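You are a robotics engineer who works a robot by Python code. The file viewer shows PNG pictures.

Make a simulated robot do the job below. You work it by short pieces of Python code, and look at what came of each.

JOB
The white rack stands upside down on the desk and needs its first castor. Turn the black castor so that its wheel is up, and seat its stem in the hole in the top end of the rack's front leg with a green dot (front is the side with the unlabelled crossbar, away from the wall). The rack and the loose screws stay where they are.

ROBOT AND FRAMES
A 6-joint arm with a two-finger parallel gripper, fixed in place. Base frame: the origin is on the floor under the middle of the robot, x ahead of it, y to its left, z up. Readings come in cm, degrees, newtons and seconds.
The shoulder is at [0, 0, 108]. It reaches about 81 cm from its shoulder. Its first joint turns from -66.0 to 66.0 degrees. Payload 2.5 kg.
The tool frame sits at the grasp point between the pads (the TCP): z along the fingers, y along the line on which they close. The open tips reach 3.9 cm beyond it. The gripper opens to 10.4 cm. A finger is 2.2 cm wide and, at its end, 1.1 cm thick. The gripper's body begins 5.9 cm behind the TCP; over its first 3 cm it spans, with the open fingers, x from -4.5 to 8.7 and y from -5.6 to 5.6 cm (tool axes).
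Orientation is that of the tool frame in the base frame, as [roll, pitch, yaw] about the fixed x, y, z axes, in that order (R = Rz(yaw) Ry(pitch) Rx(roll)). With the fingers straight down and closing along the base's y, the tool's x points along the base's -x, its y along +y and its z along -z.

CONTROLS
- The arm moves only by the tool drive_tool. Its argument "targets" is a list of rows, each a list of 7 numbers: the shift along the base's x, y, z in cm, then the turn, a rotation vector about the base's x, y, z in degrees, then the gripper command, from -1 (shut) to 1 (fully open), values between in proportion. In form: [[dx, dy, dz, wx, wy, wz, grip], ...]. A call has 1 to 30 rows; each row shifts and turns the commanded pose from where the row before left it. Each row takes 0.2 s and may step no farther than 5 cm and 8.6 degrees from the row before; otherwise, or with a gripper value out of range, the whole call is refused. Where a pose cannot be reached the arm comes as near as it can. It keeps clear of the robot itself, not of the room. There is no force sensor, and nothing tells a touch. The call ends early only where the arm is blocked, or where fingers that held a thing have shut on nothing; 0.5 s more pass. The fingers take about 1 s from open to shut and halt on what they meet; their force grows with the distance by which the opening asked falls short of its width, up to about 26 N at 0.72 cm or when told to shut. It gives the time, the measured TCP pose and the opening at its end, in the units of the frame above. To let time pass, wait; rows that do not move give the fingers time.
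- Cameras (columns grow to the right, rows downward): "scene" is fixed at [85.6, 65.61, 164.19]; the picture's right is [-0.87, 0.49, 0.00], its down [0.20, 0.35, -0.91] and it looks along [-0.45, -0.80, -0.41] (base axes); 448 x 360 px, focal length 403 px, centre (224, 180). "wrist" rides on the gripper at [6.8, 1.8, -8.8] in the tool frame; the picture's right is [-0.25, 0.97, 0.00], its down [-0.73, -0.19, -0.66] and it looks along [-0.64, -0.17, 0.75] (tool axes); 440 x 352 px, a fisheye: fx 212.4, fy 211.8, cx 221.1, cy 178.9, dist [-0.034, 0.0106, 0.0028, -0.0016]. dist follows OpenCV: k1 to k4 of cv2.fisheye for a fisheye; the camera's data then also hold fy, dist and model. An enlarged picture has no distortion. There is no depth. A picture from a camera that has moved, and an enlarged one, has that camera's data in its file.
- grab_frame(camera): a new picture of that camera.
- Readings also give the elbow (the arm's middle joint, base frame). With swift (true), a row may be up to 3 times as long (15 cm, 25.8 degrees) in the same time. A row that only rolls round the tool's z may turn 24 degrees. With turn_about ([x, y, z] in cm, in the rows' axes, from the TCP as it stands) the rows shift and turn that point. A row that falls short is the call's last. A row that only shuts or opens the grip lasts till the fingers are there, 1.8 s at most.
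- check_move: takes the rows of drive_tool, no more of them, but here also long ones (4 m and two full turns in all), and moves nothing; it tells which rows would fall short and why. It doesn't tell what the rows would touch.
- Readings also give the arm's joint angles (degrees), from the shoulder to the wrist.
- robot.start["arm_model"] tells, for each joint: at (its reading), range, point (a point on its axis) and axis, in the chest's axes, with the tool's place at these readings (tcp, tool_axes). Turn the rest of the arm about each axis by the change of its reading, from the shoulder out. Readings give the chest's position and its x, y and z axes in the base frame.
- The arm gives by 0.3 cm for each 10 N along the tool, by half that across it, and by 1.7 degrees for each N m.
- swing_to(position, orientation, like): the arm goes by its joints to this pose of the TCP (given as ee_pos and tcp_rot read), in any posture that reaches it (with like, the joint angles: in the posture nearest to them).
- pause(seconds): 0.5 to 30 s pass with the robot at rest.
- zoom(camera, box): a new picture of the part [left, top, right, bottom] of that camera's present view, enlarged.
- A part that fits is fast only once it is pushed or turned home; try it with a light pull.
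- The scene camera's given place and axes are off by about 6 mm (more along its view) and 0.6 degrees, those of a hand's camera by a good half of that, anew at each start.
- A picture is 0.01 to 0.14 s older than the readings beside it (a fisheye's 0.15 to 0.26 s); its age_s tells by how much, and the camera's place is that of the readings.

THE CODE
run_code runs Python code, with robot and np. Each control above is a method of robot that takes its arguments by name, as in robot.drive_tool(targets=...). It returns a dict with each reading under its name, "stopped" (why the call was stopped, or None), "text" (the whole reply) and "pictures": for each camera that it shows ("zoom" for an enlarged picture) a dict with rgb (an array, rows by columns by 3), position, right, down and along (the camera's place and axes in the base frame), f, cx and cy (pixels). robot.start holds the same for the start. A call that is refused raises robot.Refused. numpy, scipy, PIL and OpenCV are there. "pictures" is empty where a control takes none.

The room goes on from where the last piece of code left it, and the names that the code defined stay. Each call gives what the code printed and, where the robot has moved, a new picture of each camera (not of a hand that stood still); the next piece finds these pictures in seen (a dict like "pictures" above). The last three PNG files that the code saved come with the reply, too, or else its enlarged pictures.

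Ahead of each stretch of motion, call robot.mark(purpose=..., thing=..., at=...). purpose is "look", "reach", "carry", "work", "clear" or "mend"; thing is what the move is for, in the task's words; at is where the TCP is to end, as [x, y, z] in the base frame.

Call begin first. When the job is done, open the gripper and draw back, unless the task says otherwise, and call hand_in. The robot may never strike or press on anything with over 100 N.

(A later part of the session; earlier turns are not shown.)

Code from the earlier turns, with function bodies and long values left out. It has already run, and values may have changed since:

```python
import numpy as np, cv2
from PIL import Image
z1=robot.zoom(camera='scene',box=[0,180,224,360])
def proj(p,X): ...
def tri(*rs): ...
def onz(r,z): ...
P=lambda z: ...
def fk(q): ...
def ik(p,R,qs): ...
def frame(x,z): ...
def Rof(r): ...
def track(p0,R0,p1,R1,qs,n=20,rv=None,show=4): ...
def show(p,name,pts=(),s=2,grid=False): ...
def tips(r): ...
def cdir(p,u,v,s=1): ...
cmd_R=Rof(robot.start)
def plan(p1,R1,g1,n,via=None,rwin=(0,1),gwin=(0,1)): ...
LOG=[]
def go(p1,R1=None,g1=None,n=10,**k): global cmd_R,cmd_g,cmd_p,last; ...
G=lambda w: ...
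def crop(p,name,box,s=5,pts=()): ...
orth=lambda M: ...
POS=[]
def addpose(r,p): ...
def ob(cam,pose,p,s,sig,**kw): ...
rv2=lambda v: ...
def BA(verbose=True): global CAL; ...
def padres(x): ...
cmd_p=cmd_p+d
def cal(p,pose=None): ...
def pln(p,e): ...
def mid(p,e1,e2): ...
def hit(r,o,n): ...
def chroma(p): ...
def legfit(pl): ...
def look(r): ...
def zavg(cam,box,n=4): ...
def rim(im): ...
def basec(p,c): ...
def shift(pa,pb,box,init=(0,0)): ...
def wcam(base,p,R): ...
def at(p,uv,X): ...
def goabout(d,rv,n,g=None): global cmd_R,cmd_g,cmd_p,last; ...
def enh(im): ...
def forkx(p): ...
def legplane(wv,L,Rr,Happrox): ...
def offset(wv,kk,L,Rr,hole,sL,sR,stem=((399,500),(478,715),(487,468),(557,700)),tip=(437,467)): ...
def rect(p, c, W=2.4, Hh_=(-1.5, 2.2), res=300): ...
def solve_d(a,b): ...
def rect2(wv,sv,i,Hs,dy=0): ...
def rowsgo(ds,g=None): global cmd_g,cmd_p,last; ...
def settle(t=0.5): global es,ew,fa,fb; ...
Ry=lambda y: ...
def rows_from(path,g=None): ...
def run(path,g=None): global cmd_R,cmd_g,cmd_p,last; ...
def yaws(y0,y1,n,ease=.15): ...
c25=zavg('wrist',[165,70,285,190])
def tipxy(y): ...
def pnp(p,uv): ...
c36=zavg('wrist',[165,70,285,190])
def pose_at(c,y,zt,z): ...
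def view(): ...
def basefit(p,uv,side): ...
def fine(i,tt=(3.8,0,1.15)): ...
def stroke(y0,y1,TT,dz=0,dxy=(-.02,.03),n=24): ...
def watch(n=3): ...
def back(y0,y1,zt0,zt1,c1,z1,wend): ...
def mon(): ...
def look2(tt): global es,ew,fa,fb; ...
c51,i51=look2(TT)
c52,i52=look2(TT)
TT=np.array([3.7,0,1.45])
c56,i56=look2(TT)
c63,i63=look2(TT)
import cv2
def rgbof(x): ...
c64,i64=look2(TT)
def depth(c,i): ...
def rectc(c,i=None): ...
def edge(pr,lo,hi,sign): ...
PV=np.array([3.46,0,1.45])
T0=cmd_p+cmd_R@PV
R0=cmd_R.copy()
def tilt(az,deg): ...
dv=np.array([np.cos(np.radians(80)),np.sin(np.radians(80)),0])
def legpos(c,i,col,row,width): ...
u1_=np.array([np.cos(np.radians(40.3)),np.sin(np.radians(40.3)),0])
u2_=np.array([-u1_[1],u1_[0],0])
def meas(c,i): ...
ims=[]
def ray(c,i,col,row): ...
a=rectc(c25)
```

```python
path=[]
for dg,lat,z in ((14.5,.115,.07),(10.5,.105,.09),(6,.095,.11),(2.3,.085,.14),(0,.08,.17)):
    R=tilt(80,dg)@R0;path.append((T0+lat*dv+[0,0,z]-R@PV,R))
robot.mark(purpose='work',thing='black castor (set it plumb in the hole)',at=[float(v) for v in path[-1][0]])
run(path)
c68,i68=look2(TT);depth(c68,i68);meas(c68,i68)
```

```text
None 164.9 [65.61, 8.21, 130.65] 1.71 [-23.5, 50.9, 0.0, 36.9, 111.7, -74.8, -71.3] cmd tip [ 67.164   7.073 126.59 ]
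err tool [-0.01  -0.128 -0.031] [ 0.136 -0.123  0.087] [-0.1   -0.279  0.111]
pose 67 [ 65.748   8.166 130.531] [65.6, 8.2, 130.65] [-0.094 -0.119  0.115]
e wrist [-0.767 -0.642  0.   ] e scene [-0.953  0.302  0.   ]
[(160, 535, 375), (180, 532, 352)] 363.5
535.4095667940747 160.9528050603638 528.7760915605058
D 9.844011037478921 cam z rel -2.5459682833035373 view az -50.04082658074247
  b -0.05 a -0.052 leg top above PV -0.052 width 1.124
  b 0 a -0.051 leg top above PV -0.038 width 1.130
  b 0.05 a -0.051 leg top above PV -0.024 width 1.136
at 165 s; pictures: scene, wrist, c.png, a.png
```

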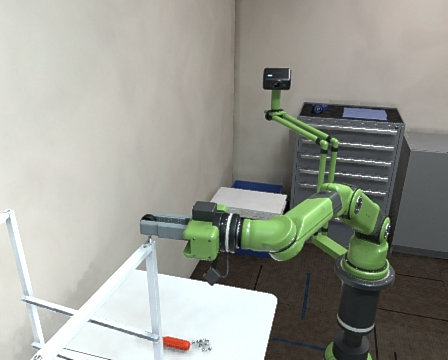

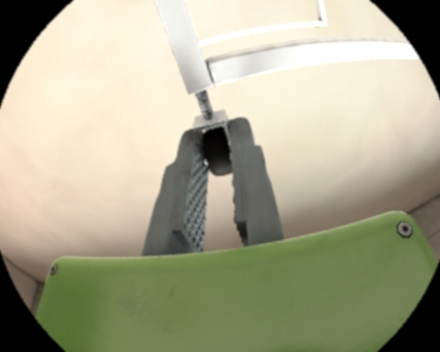

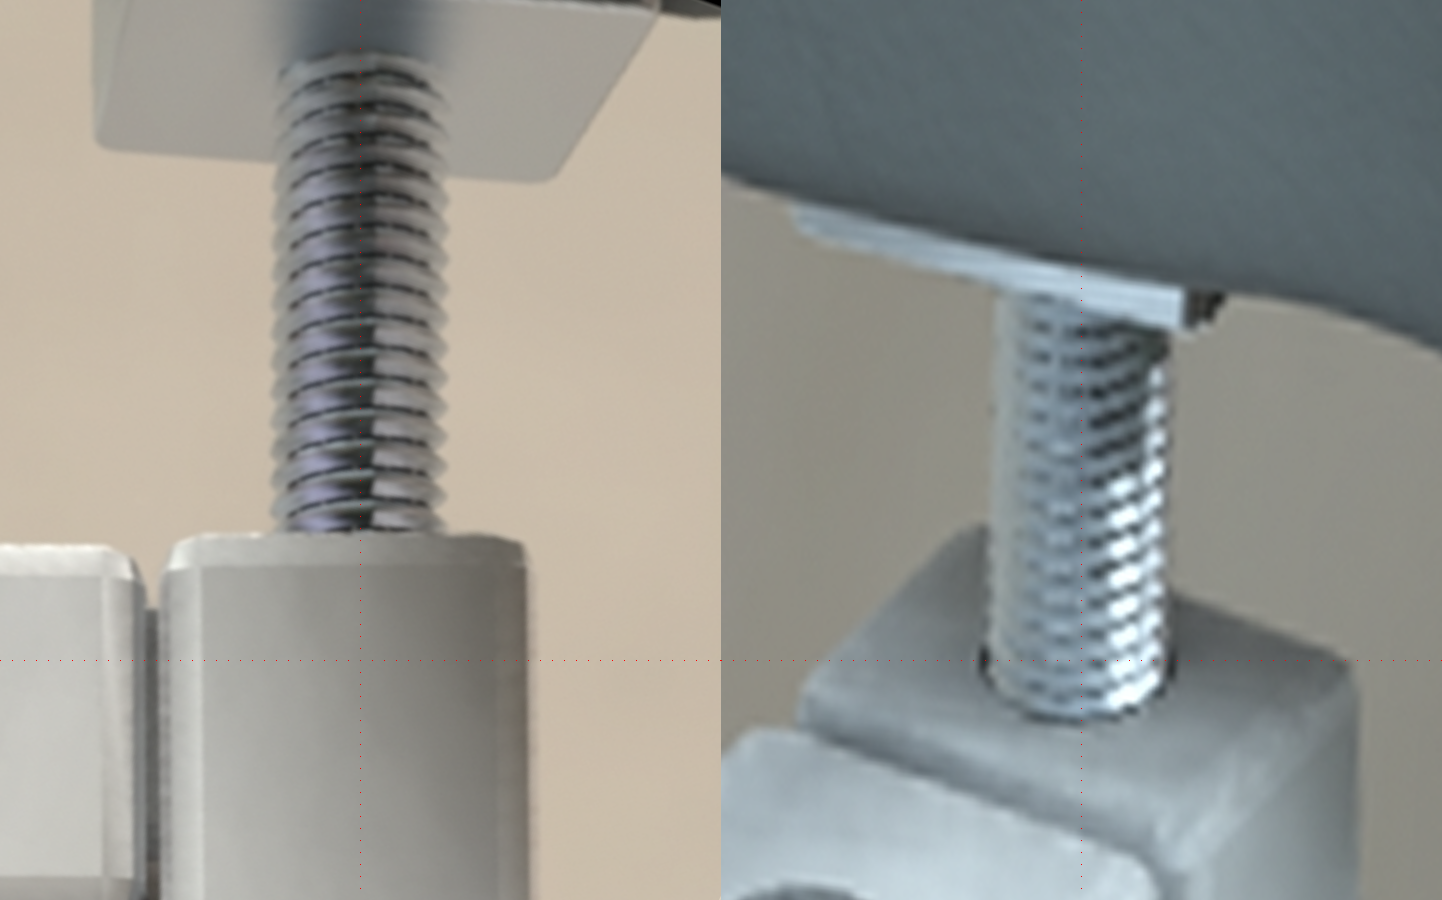

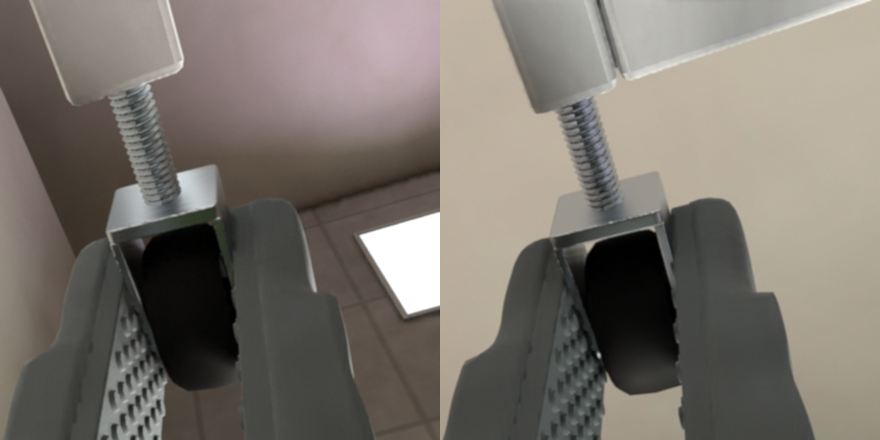

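```python
robot.mark(purpose='clear',thing='black castor',at=[float(v) for v in cmd_p+[0,0,.03]])
last=robot.drive_tool(targets=[[0,0,.03 if w==1.25 else 0,0,0,0,G(w)] for w in (1.25,1.58,1.91,2.3)]);cmd_g=G(2.3);cmd_p=cmd_p+[0,0,.03];LOG.append((cmd_p,cmd_R,last));print(last['text'])
c69,i69=look2(TT);depth(c69,i69)
zz=zavg('scene',[0,180,224,360],3);Image.fromarray(cv2.resize(np.hstack([P(z1)['rgb'],zz['rgb']]),None,fx=1.7,fy=1.7,interpolation=cv2.INTER_CUBIC)).save('b.png')
```

```text
time: 167.0
ee_pos: [65.67, 8.11, 130.45]
tcp_rot: [-23.7, 89.9, -63.6]
width: 2.28
joint angles: [-23.4, 50.8, 0.0, 37.1, 111.8, -74.6, -71.5]
elbow: [25.33, 10.82, 126.58]
joints allow a turn about the tool's z of: [240.0, -100.0]
chest position: [0.01, -0.08, 107.94]
chest axes: [[1.0, 0.0, 0.0], [0.0, 1.0, 0.0], [0.0, 0.0, 1.0]]
pose 68 [ 65.72    8.074 130.375] [65.68, 8.12, 130.44] [ 0.17   0.203 -0.02 ]
e wrist [-0.766 -0.643  0.   ] e scene [-0.953  0.302  0.   ]
[(133, 499, 366), (148, 497, 349)] 357.5
at 168 s; pictures: scene, wrist, c.png, a.png, b.png
```

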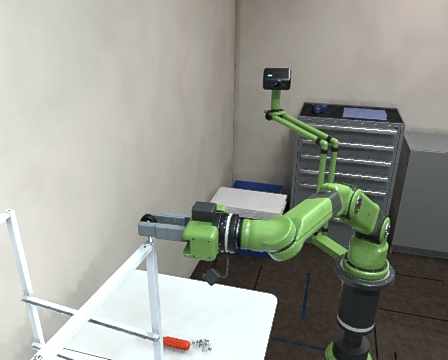

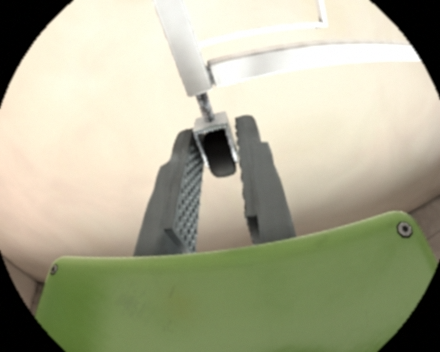

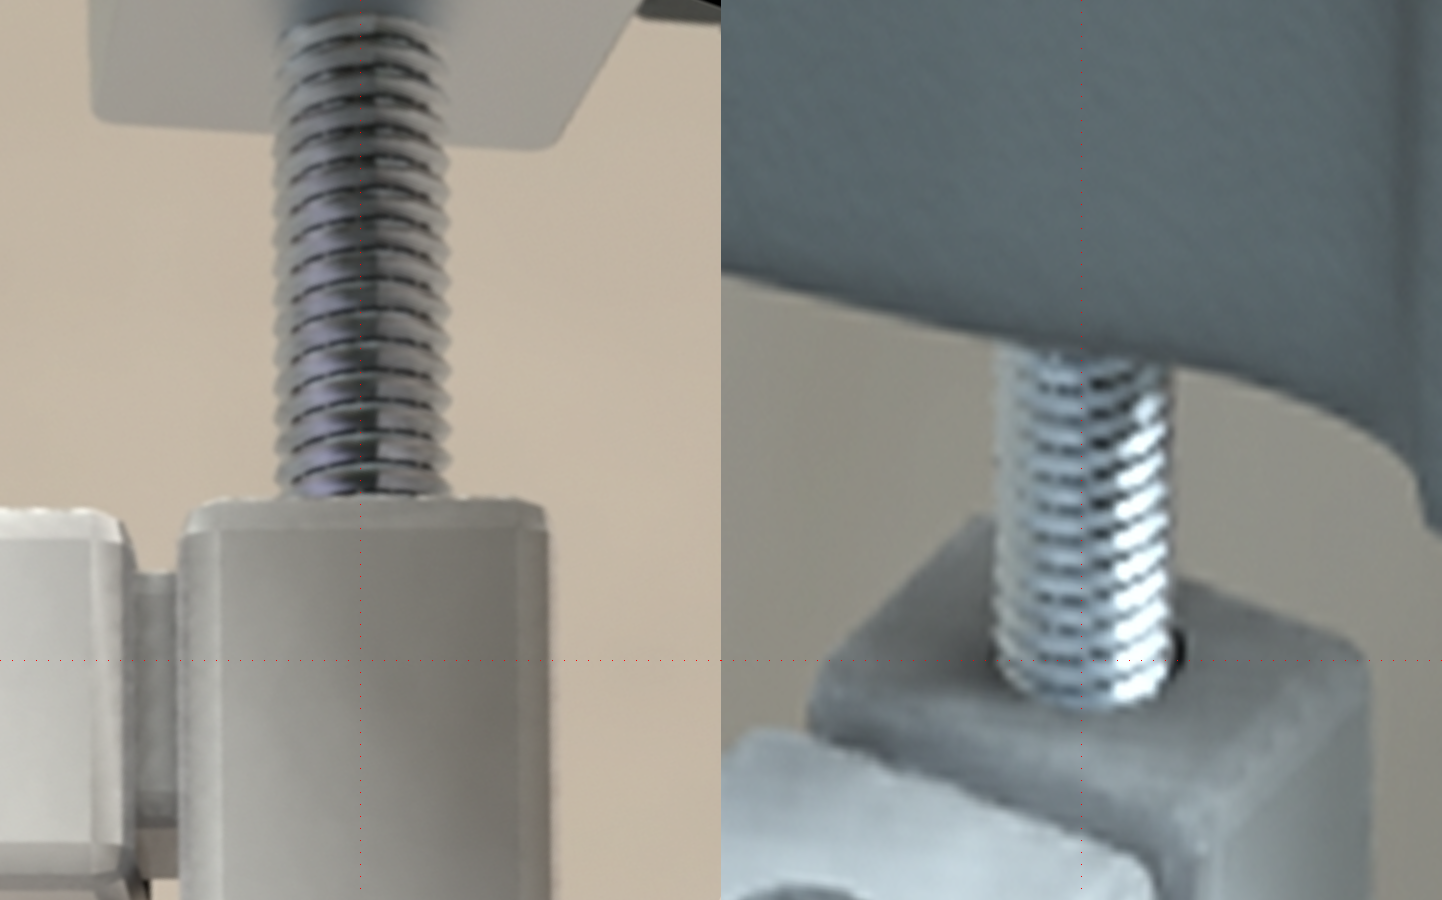

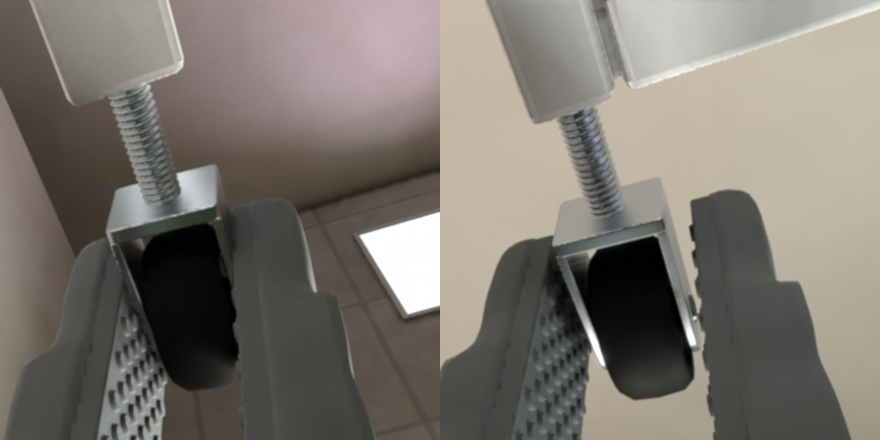

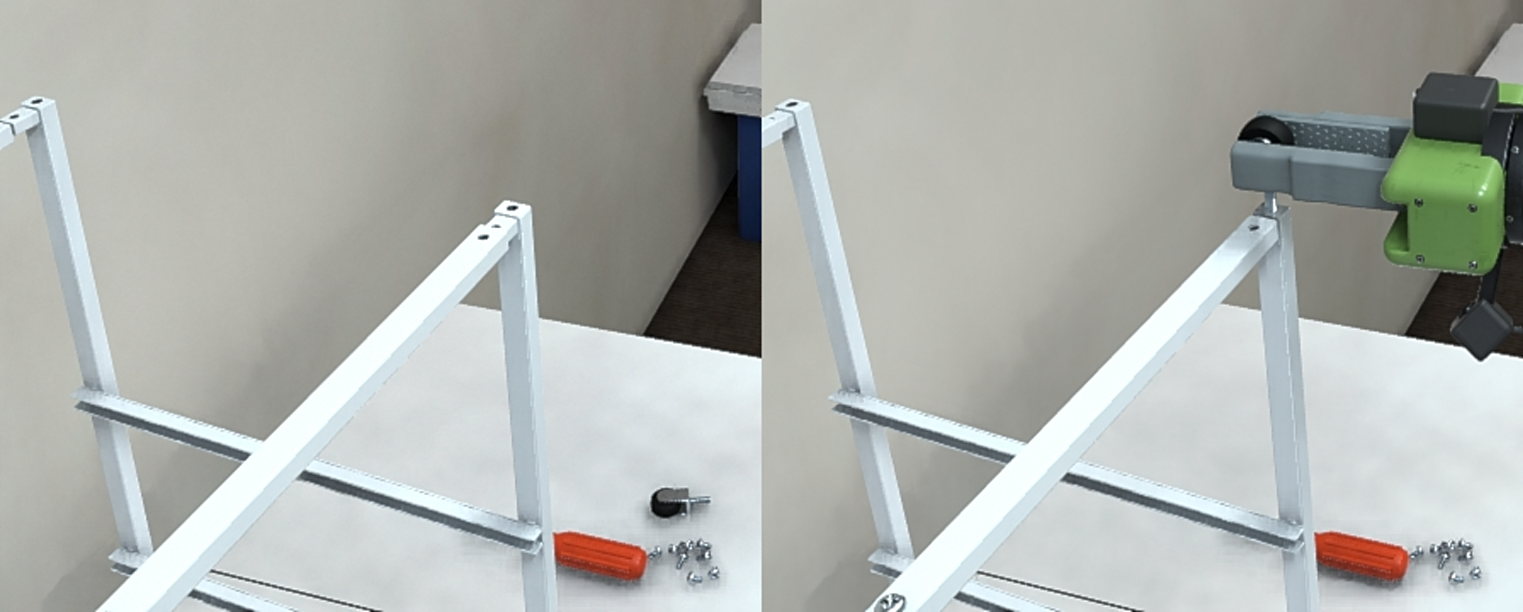

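```python
back(-40,51,1.45,1.45,(66.82,7.40),130.95,3.5)
c70,i70=look2(TT)
```

```text
None 171.8 [65.91, 6.22, 130.76] 3.49 [10.9, 49.2, 0.0, 39.8, -70.1, -72.7, 111.4] cmd tip [ 67.097   7.742 126.9  ]
err tool [ 0.19  -0.035 -0.04 ] [ 0.26  -0.221 -0.259] [ 0.1   -0.186  0.073]
pose 69 [ 65.957   5.93  130.649] [65.92, 6.26, 130.78] [ 0.014 -0.082  0.12 ]
e wrist [ 0.654 -0.756  0.   ] e scene [-0.953  0.302  0.   ]
at 172 s; pictures: scene, wrist, c.png, a.png
```

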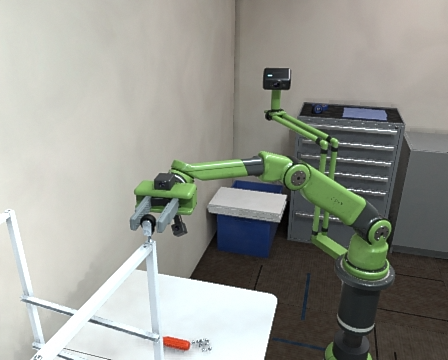

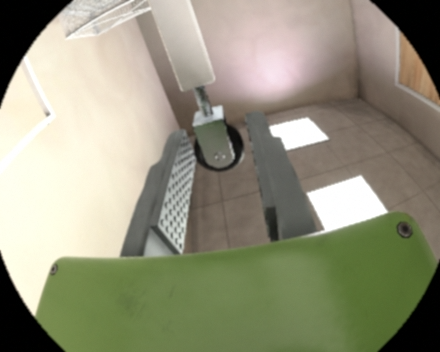

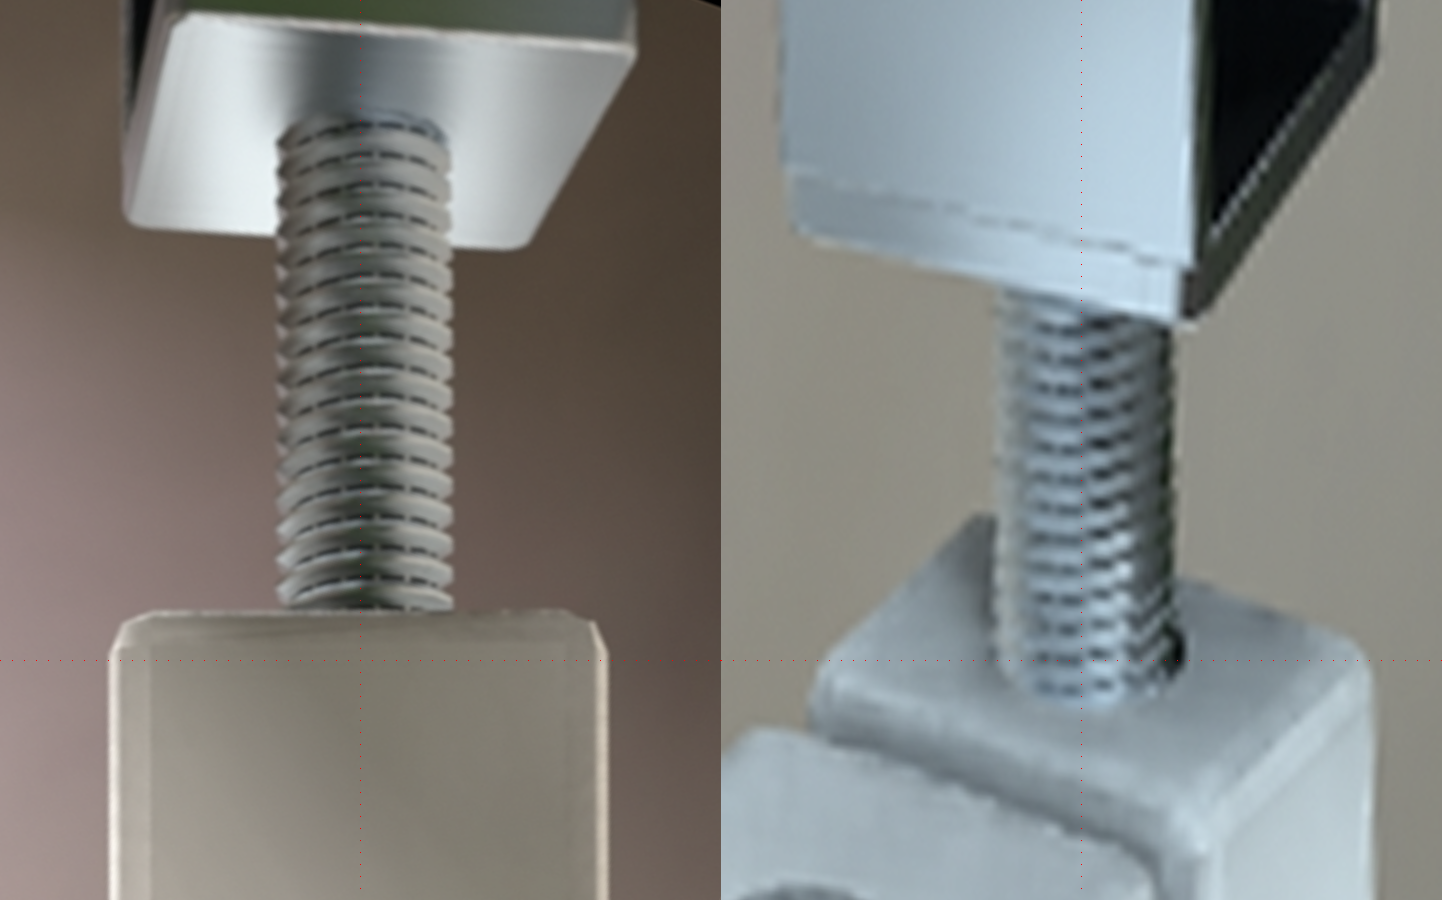

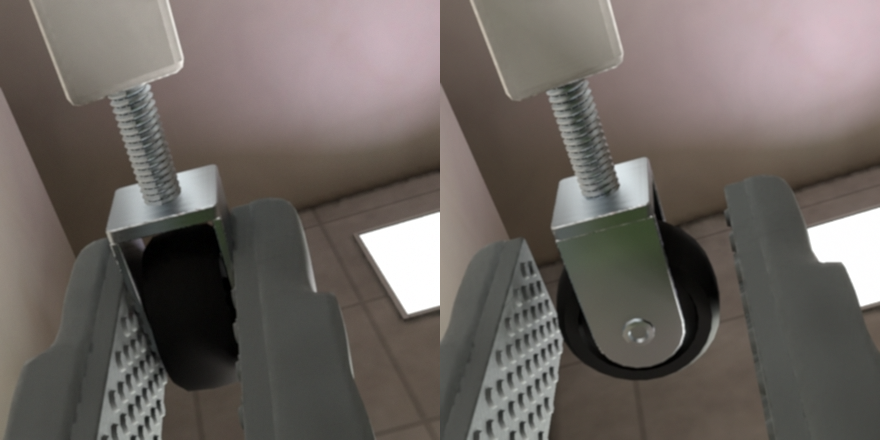

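```python
robot.mark(purpose='reach',thing='black castor',at=[float(v) for v in cmd_p])
last=robot.drive_tool(targets=[[0,0,0,0,0,0,g] for g in (G(3.1),G(2.75),G(2.4),-1)]);cmd_g=-1;print(last['width'],last['ee_pos'])
stroke(51,-40,TT,dz=-.24,dxy=(0,-.11),n=20)
c71,i71=look2(TT);depth(c71,i71);depth(c51,i71);depth(c52,i71);depth(c36,i71)
```

```text
2.81 [65.89, 6.17, 130.77]
None 178.0 [65.72, 8.05, 130.49] 2.79 [-23.4, 50.7, 0.0, 36.9, 112.2, -74.5, -71.7] cmd tip [ 67.157   7.007 126.66 ]
err tool [ 0.22  -0.125  0.119] [ 0.176 -0.12   0.099] [-0.2    0.112  0.166]
pose 70 [ 65.793   8.053 130.544] [65.72, 8.05, 130.49] [-0.165  0.133 -0.038]
e wrist [-0.764 -0.645  0.   ] e scene [-0.953  0.302  0.   ]
[(164, 521, 357), (189, 521, 332)] 344.5
[(235, 602, 367), (252, 602, 350)] 358.5
[(242, 609, 367), (259, 614, 355)] 361.0
[(227, 572, 345), (236, 574, 338)] 341.5
at 179 s; pictures: scene, wrist, c.png, a.png
```

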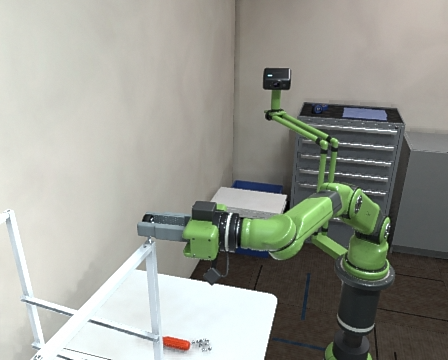

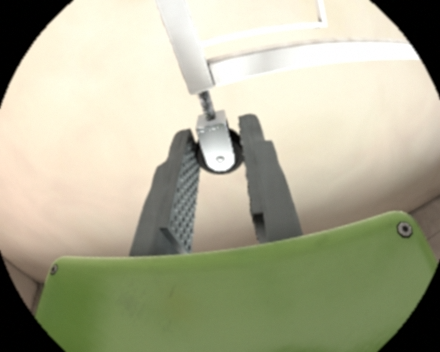

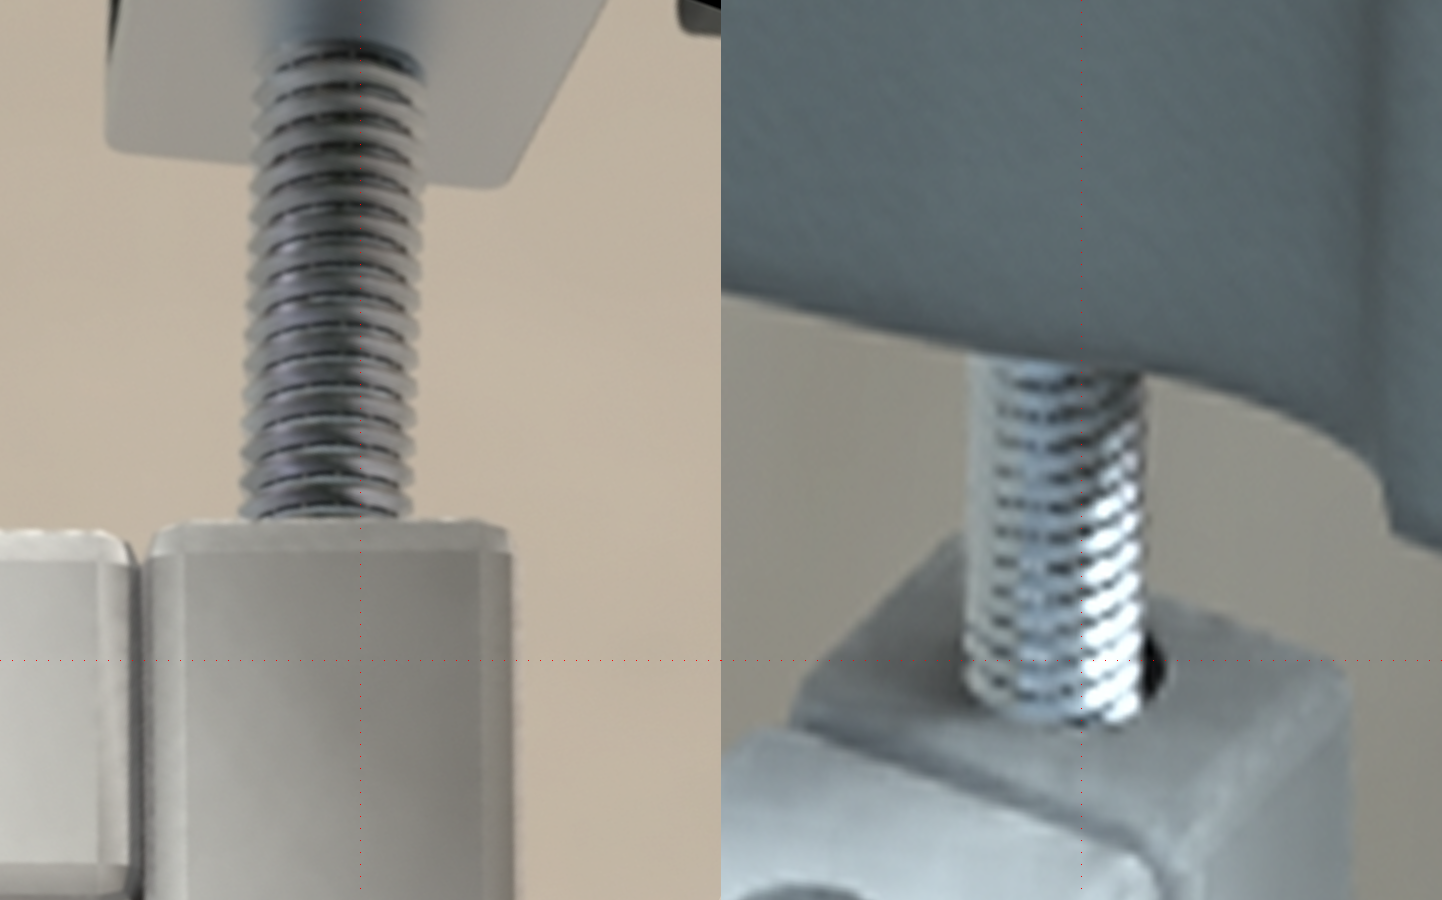

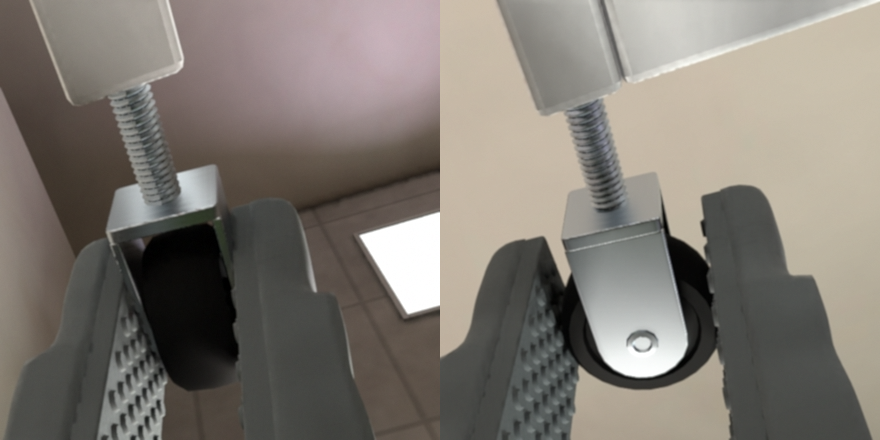

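```python
def free(nm,c_,i_,lg,bs,n_,h,hb,dzt=0):
    o,d,pv,R=ray(c_,i_,*lg);pv=pv+dzt*R[:,2];Q=o+d*((pv-o)@n_+h)/(d@n_)
    o,d,_,R=ray(c_,i_,*bs);B=o+d*((pv-o)@R[:,2]+hb)/(d@R[:,2])
    print(nm,'leg top',(Q-pv)[2].round(3),'base',(B-pv)[2].round(3),'free stem',(B-Q)[2].round(3))
def pitchpx(c_,i_,x0,x1,y0,y1):
    g=rectc(c_,i_).mean(2)[y0:y1,x0:x1];g=g-cv2.GaussianBlur(g,(1,0),0,sigmaY=15);y=np.arange(y0,y1);w=np.hanning(len(y))[:,None]
    Ps=np.arange(26,34,.02);s=[np.abs((g*w*np.exp(2j*np.pi*y/p)[:,None]).sum(0)).sum() for p in Ps];return Ps[np.argmax(s)].round(2)
free('c69',c69,i69,(364,498),(360,140.5),u2_,.735+.03,.68)
free('c70',c70,i70,(359,611),(360,241),-u1_,.535+.01,.85)
free('c71',c71,i71,(330,521),(345,176),u2_,.735+.06,.85)
print([pitchpx(c_,i_,300,400,120,500) for c_,i_ in ((c63,i63),(c64,i64),(c69,i69),(c70,i70),(c71,i71))])
```

```text
c69 leg top 0.08 base 1.772 free stem 1.691
c70 leg top -0.213 base 1.478 free stem 1.691
c71 leg top 0.006 base 1.708 free stem 1.702
[np.float64(30.18), np.float64(30.84), np.float64(30.18), np.float64(29.96), np.float64(29.48)]
at 179 s; pictures: none, as the robot has not moved
```

```python
d=np.array([.06,.075,0])
robot.mark(purpose='clear',thing='black castor',at=[float(v) for v in cmd_p+d])
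last=robot.drive_tool(targets=[[*map(float,d),0,0,0,-1],[0,0,0,0,0,0,-1]]+[[0,0,0,0,0,0,G(w)] for w in (2.3,2.63,2.96,3.35)]);cmd_g=G(3.35);cmd_p=cmd_p+d;LOG.append((cmd_p,cmd_R,last));print(last['text'])
c72,i72=look2(TT);depth(c72,i72)
```

```text
time: 180.3
ee_pos: [65.9, 8.2, 130.67]
tcp_rot: [119.9, 89.8, 80.1]
width: 3.41
joint angles: [-23.4, 51.0, 0.0, 36.3, 112.3, -74.6, -72.0]
elbow: [25.17, 10.71, 126.29]
joints allow a turn about the tool's z of: [240.0, -100.0]
chest position: [0.01, -0.08, 107.94]
chest axes: [[1.0, 0.0, 0.0], [0.0, 1.0, 0.0], [0.0, 0.0, 1.0]]
pose 71 [ 65.749   8.196 130.491] [65.9, 8.2, 130.68] [-0.078  0.079  0.077]
e wrist [-0.764 -0.645  0.   ] e scene [-0.953  0.302  0.   ]
[(173, 529, 356), (185, 527, 342)] 349.0
at 181 s; pictures: scene, wrist, c.png, a.png
```

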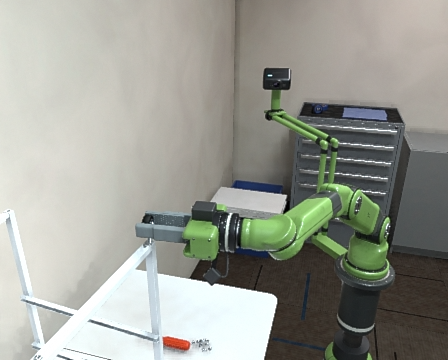

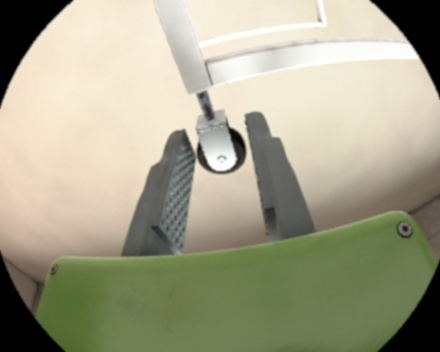

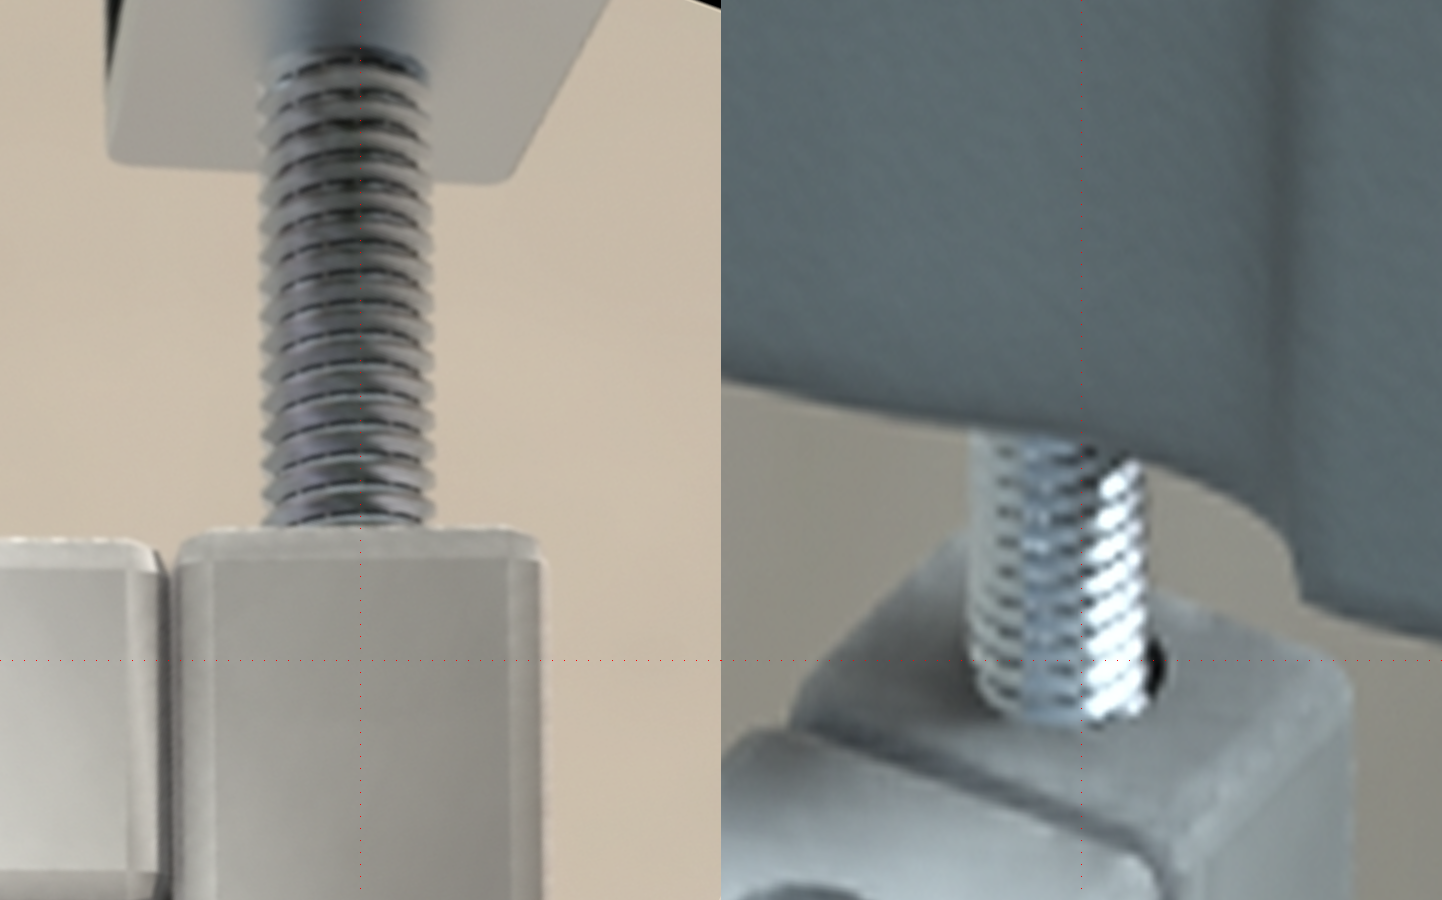

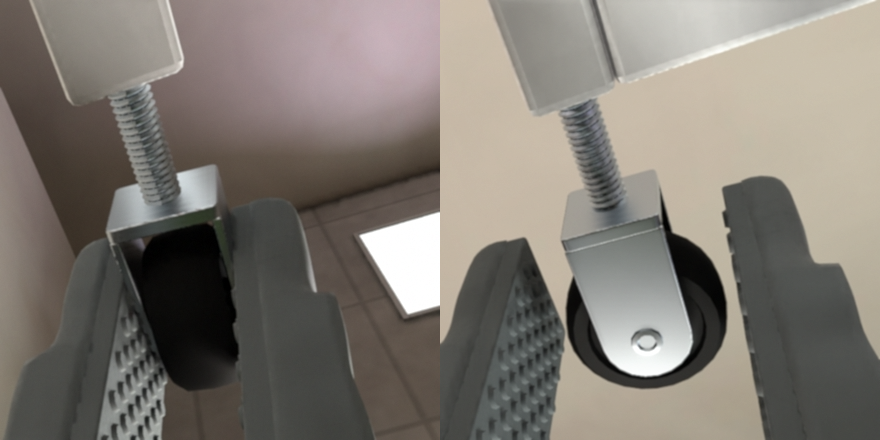

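```python
back(-40,50,1.45,1.45,(66.93,7.50),130.9,2.7)
c73,i73=look2(TT)
```

```text
None 185.1 [65.98, 6.29, 130.81] 2.75 [10.5, 48.3, 0.0, 41.3, -70.5, -71.4, 110.2] cmd tip [ 67.213   7.837 126.85 ]
err tool [ 0.09  -0.05  -0.088] [ 0.162 -0.045 -0.209] [ 0.  0. -0.]
pose 72 [ 65.838   6.146 130.811] [65.99, 6.31, 130.83] [-0.028  0.007  0.011]
e wrist [ 0.645 -0.764  0.   ] e scene [-0.953  0.302  0.   ]
at 186 s; pictures: scene, wrist, c.png, a.png
```

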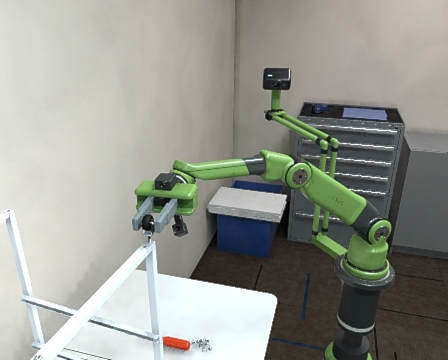

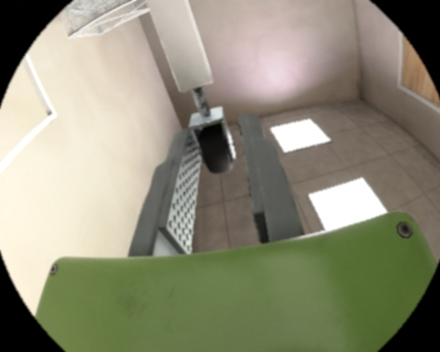

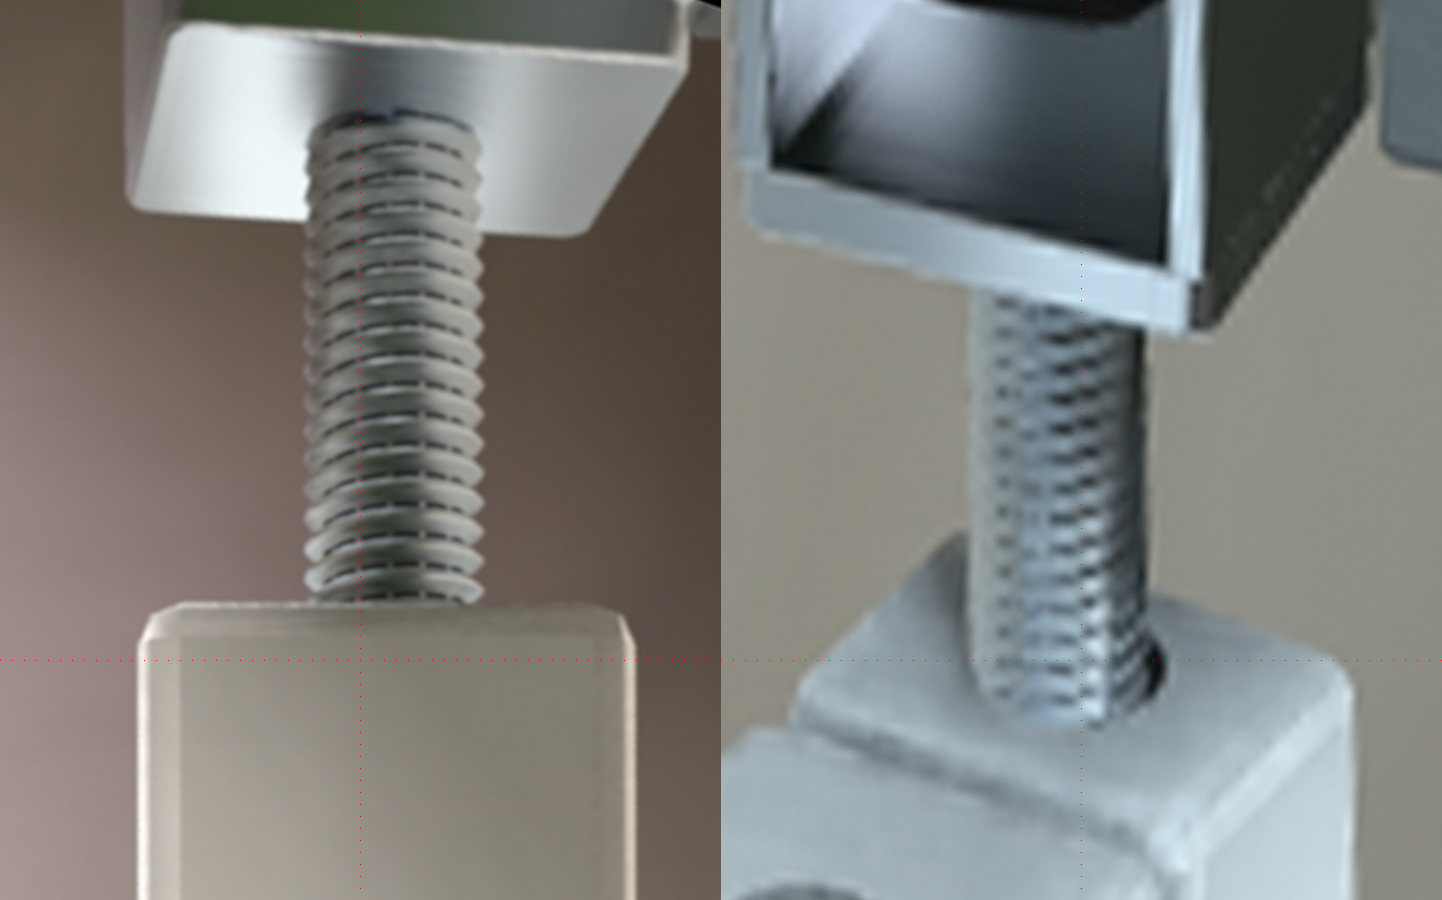

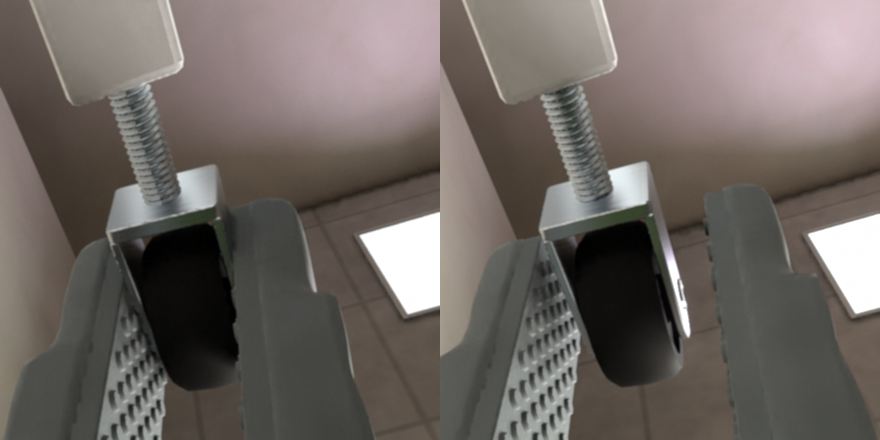

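```python
d=np.array([.05,-.06,-.05])
robot.mark(purpose='reach',thing='black castor',at=[float(v) for v in cmd_p+d])
last=robot.drive_tool(targets=[[*map(float,d),0,0,0,G(2.38)]]+[[0,0,0,0,0,0,g] for g in (G(2.05),G(1.72),G(1.38),-1)]);cmd_g=-1;cmd_p=cmd_p+d;print(last['width'],last['ee_pos'])
stroke(50,-41,TT,dz=-.4,dxy=(-.06,-.06),n=20)
c74,i74=look2(TT);depth(c74,i74);depth(c64,i74);meas(c74,i74)
```

```text
1.68 [65.98, 6.16, 130.65]
None 191.5 [65.67, 8.05, 130.69] 1.68 [-23.6, 52.3, 0.0, 33.9, 112.7, -76.2, -72.6] cmd tip [ 67.252   7.091 126.4  ]
err tool [-0.24  -0.314  0.067] [-0.195 -0.254  0.095] [-0.1   -0.593 -0.089]
pose 73 [ 65.736   8.184 130.525] [65.67, 8.06, 130.69] [ 0.011  0.176 -0.274]
e wrist [-0.776 -0.631  0.   ] e scene [-0.953  0.302  0.   ]
[(184, 553, 369), (200, 554, 354)] 361.5
[(160, 531, 371), (180, 533, 353)] 362.0
557.1608717192987 186.5081648276566 560.0677077156683
D 9.832468905084294 cam z rel -2.594688933369113 view az -50.89646555667014
  b -0.05 a 0.024 leg top above PV -0.123 width 1.141
  b 0 a 0.025 leg top above PV -0.109 width 1.147
  b 0.05 a 0.026 leg top above PV -0.095 width 1.154
at 192 s; pictures: scene, wrist, c.png, a.png
```

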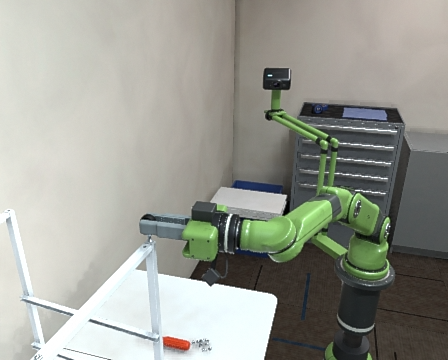

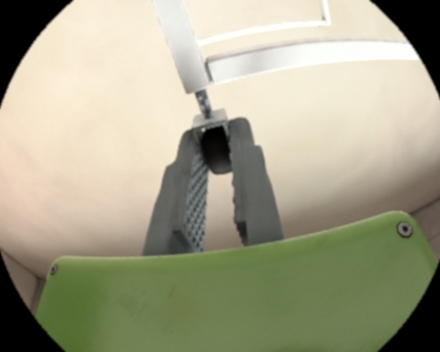

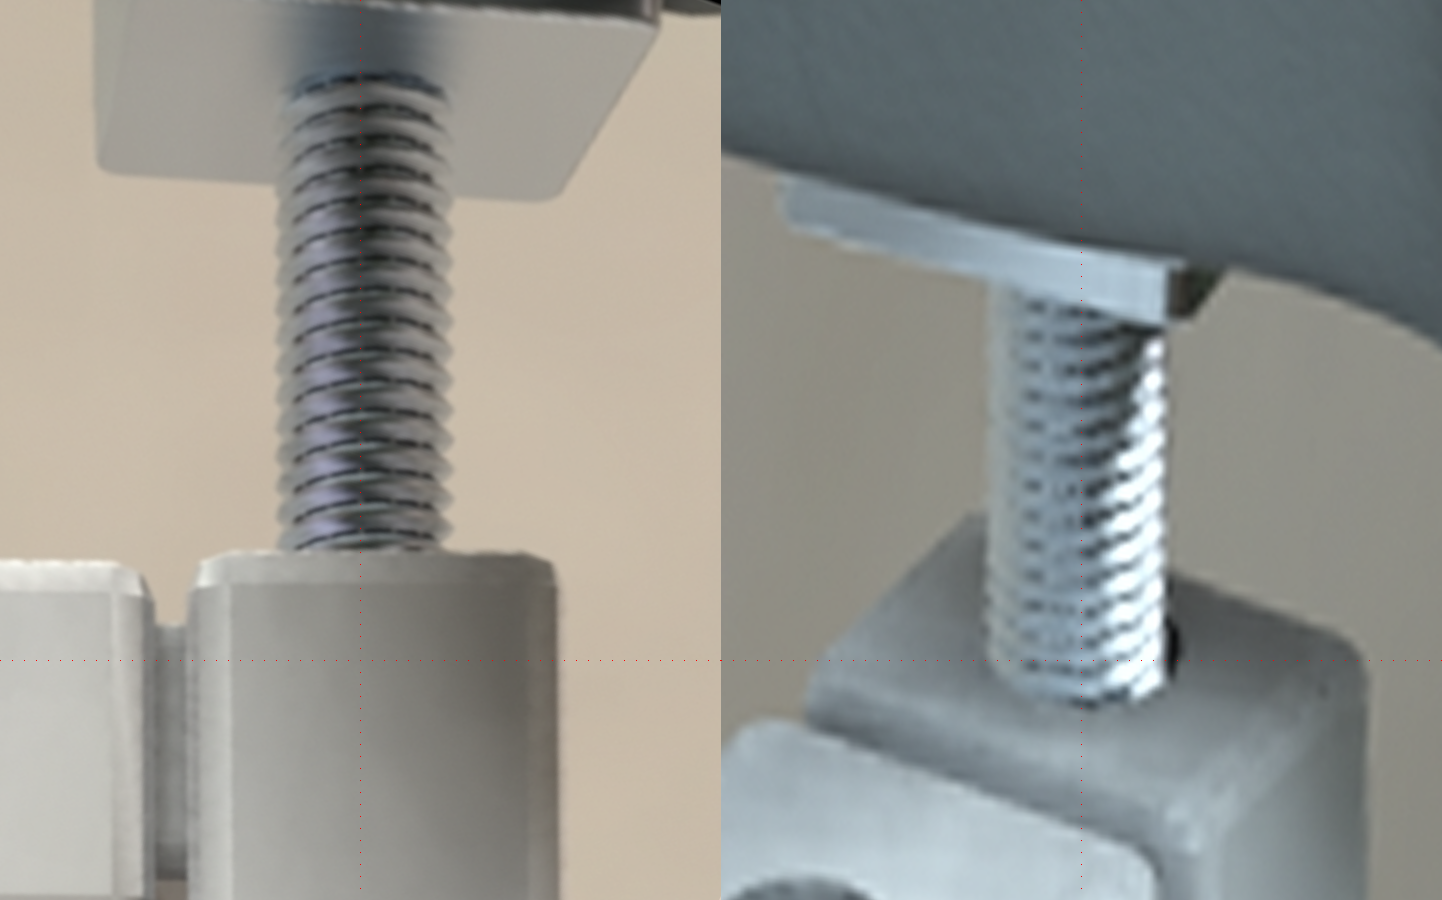

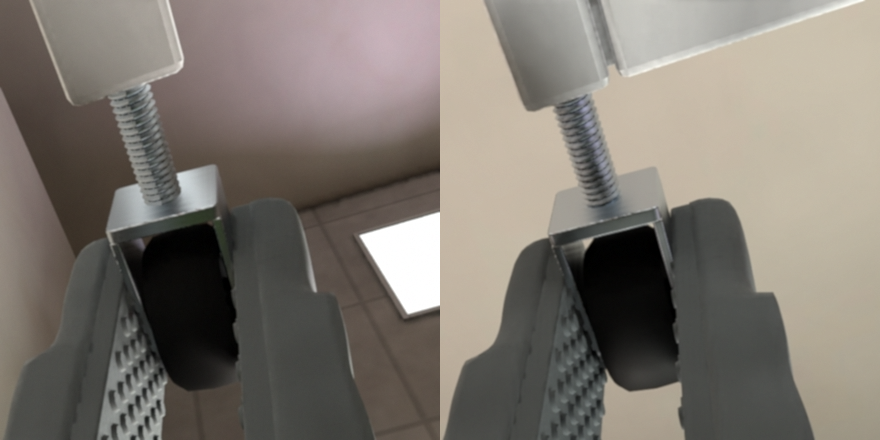

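```python
dP=np.array([.1,.1,-.42])
robot.mark(purpose='work',thing='black castor (press home)',at=[float(v) for v in cmd_p+dP])
rowsgo([dP/2]*2)
c75,i75=look2(TT);depth(c75,i75);meas(c75,i75)
```

```text
None 192.6 [65.7, 8.27, 130.74] 1.68 [-23.6, 52.6, 0.0, 33.8, 112.3, -76.3, -72.2] cmd tip [ 67.352   7.191 125.98 ]
err tool [-0.71  -0.27  -0.065] [-0.485 -0.334  0.13 ] [ 0.1   -0.898  0.059]
pose 74 [ 65.851   8.17  130.434] [65.7, 8.28, 130.74] [-0.105  0.035 -0.138]
e wrist [-0.777 -0.63   0.   ] e scene [-0.953  0.302  0.   ]
[(180, 551, 371), (200, 551, 351)] 361.0
553.7895557371637 190.44982501459992 560.7954491456588
D 9.817420421137696 cam z rel -2.656642890641834 view az -50.986103920241995
  b -0.05 a 0.029 leg top above PV -0.118 width 1.131
  b 0 a 0.030 leg top above PV -0.104 width 1.137
  b 0.05 a 0.031 leg top above PV -0.090 width 1.144
at 193 s; pictures: scene, wrist, c.png, a.png
```

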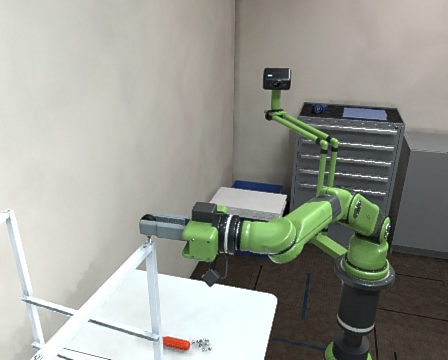

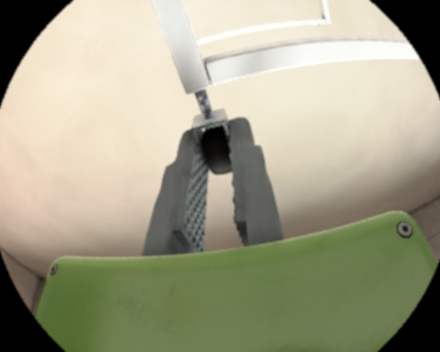

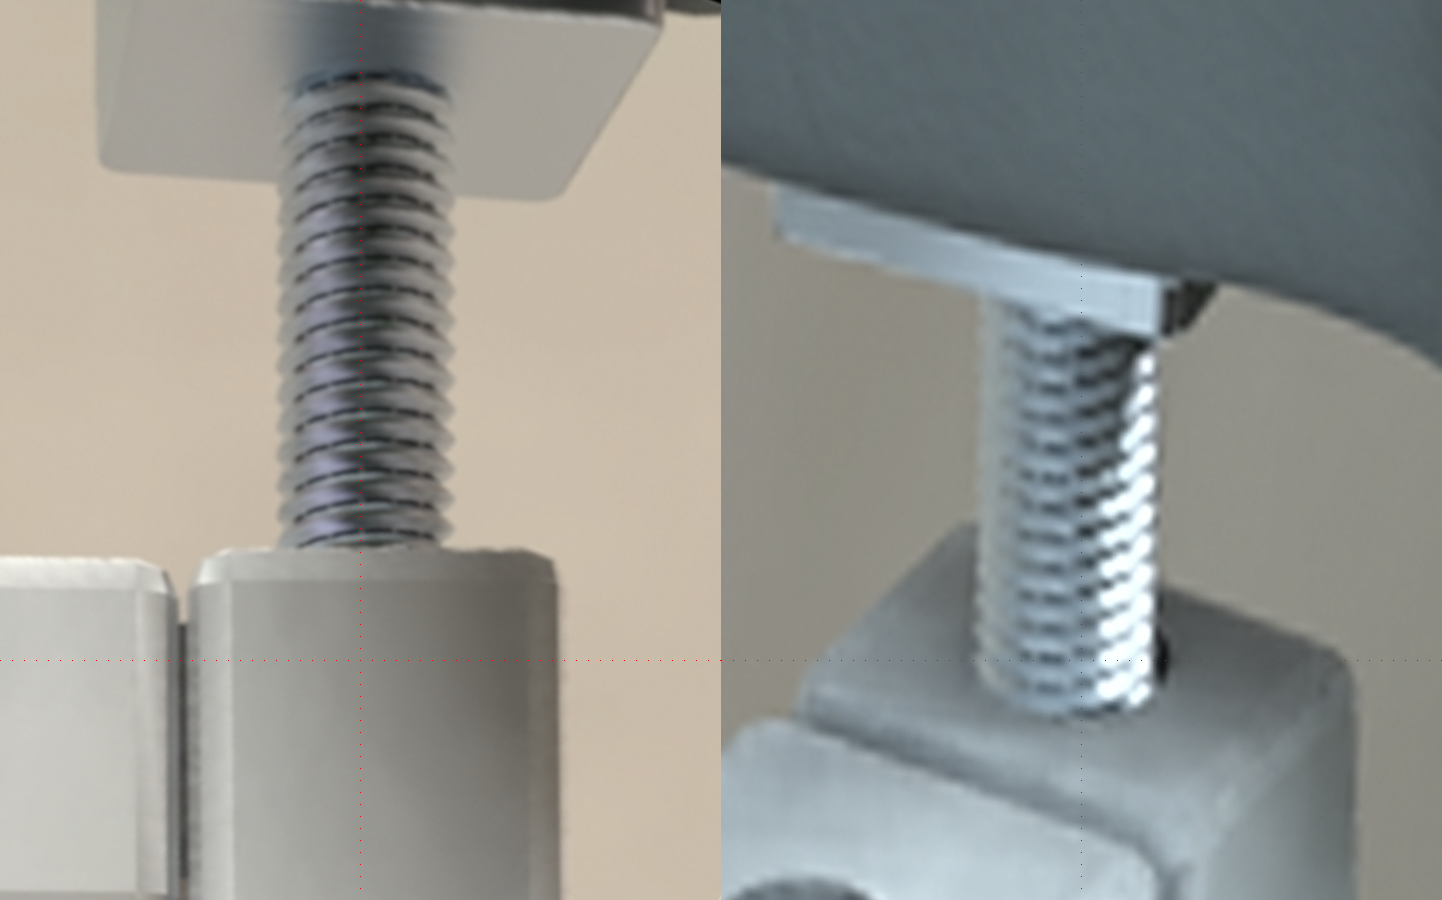

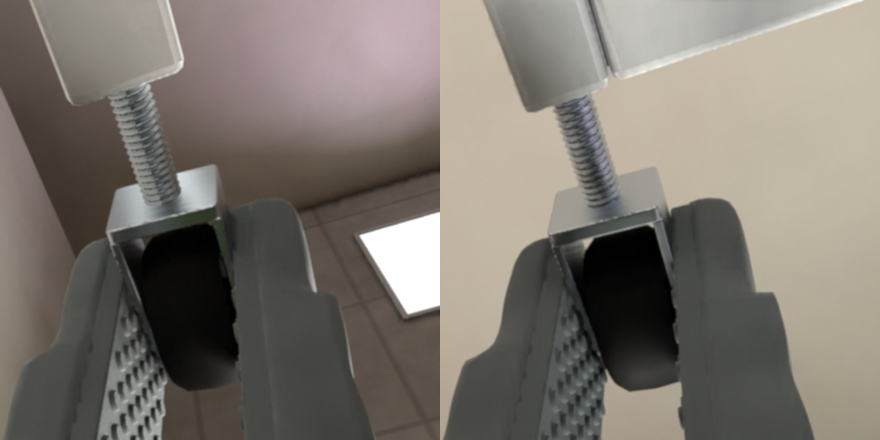

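```python
d=np.array([-.16,-.09,.78])
robot.mark(purpose='clear',thing='black castor',at=[float(v) for v in cmd_p+d])
rowsgo([d*.4,d*.4,d*.2])
c76,i76=look2(TT);depth(c76,i76)
```

```text
None 194.1 [65.67, 8.27, 130.77] 1.68 [-23.6, 52.4, 0.0, 33.4, 113.3, -76.3, -73.2] cmd tip [ 67.192   7.101 126.76 ]
err tool [ 0.04  -0.117 -0.025] [ 0.152 -0.239  0.147] [-0.1   -0.157 -0.124]
pose 75 [ 65.733   8.215 130.596] [65.67, 8.27, 130.77] [-0.034  0.08   0.112]
e wrist [-0.777 -0.629  0.   ] e scene [-0.953  0.302  0.   ]
[(185, 560, 375), (200, 561, 361)] 368.0
at 195 s; pictures: scene, wrist, c.png, a.png
```

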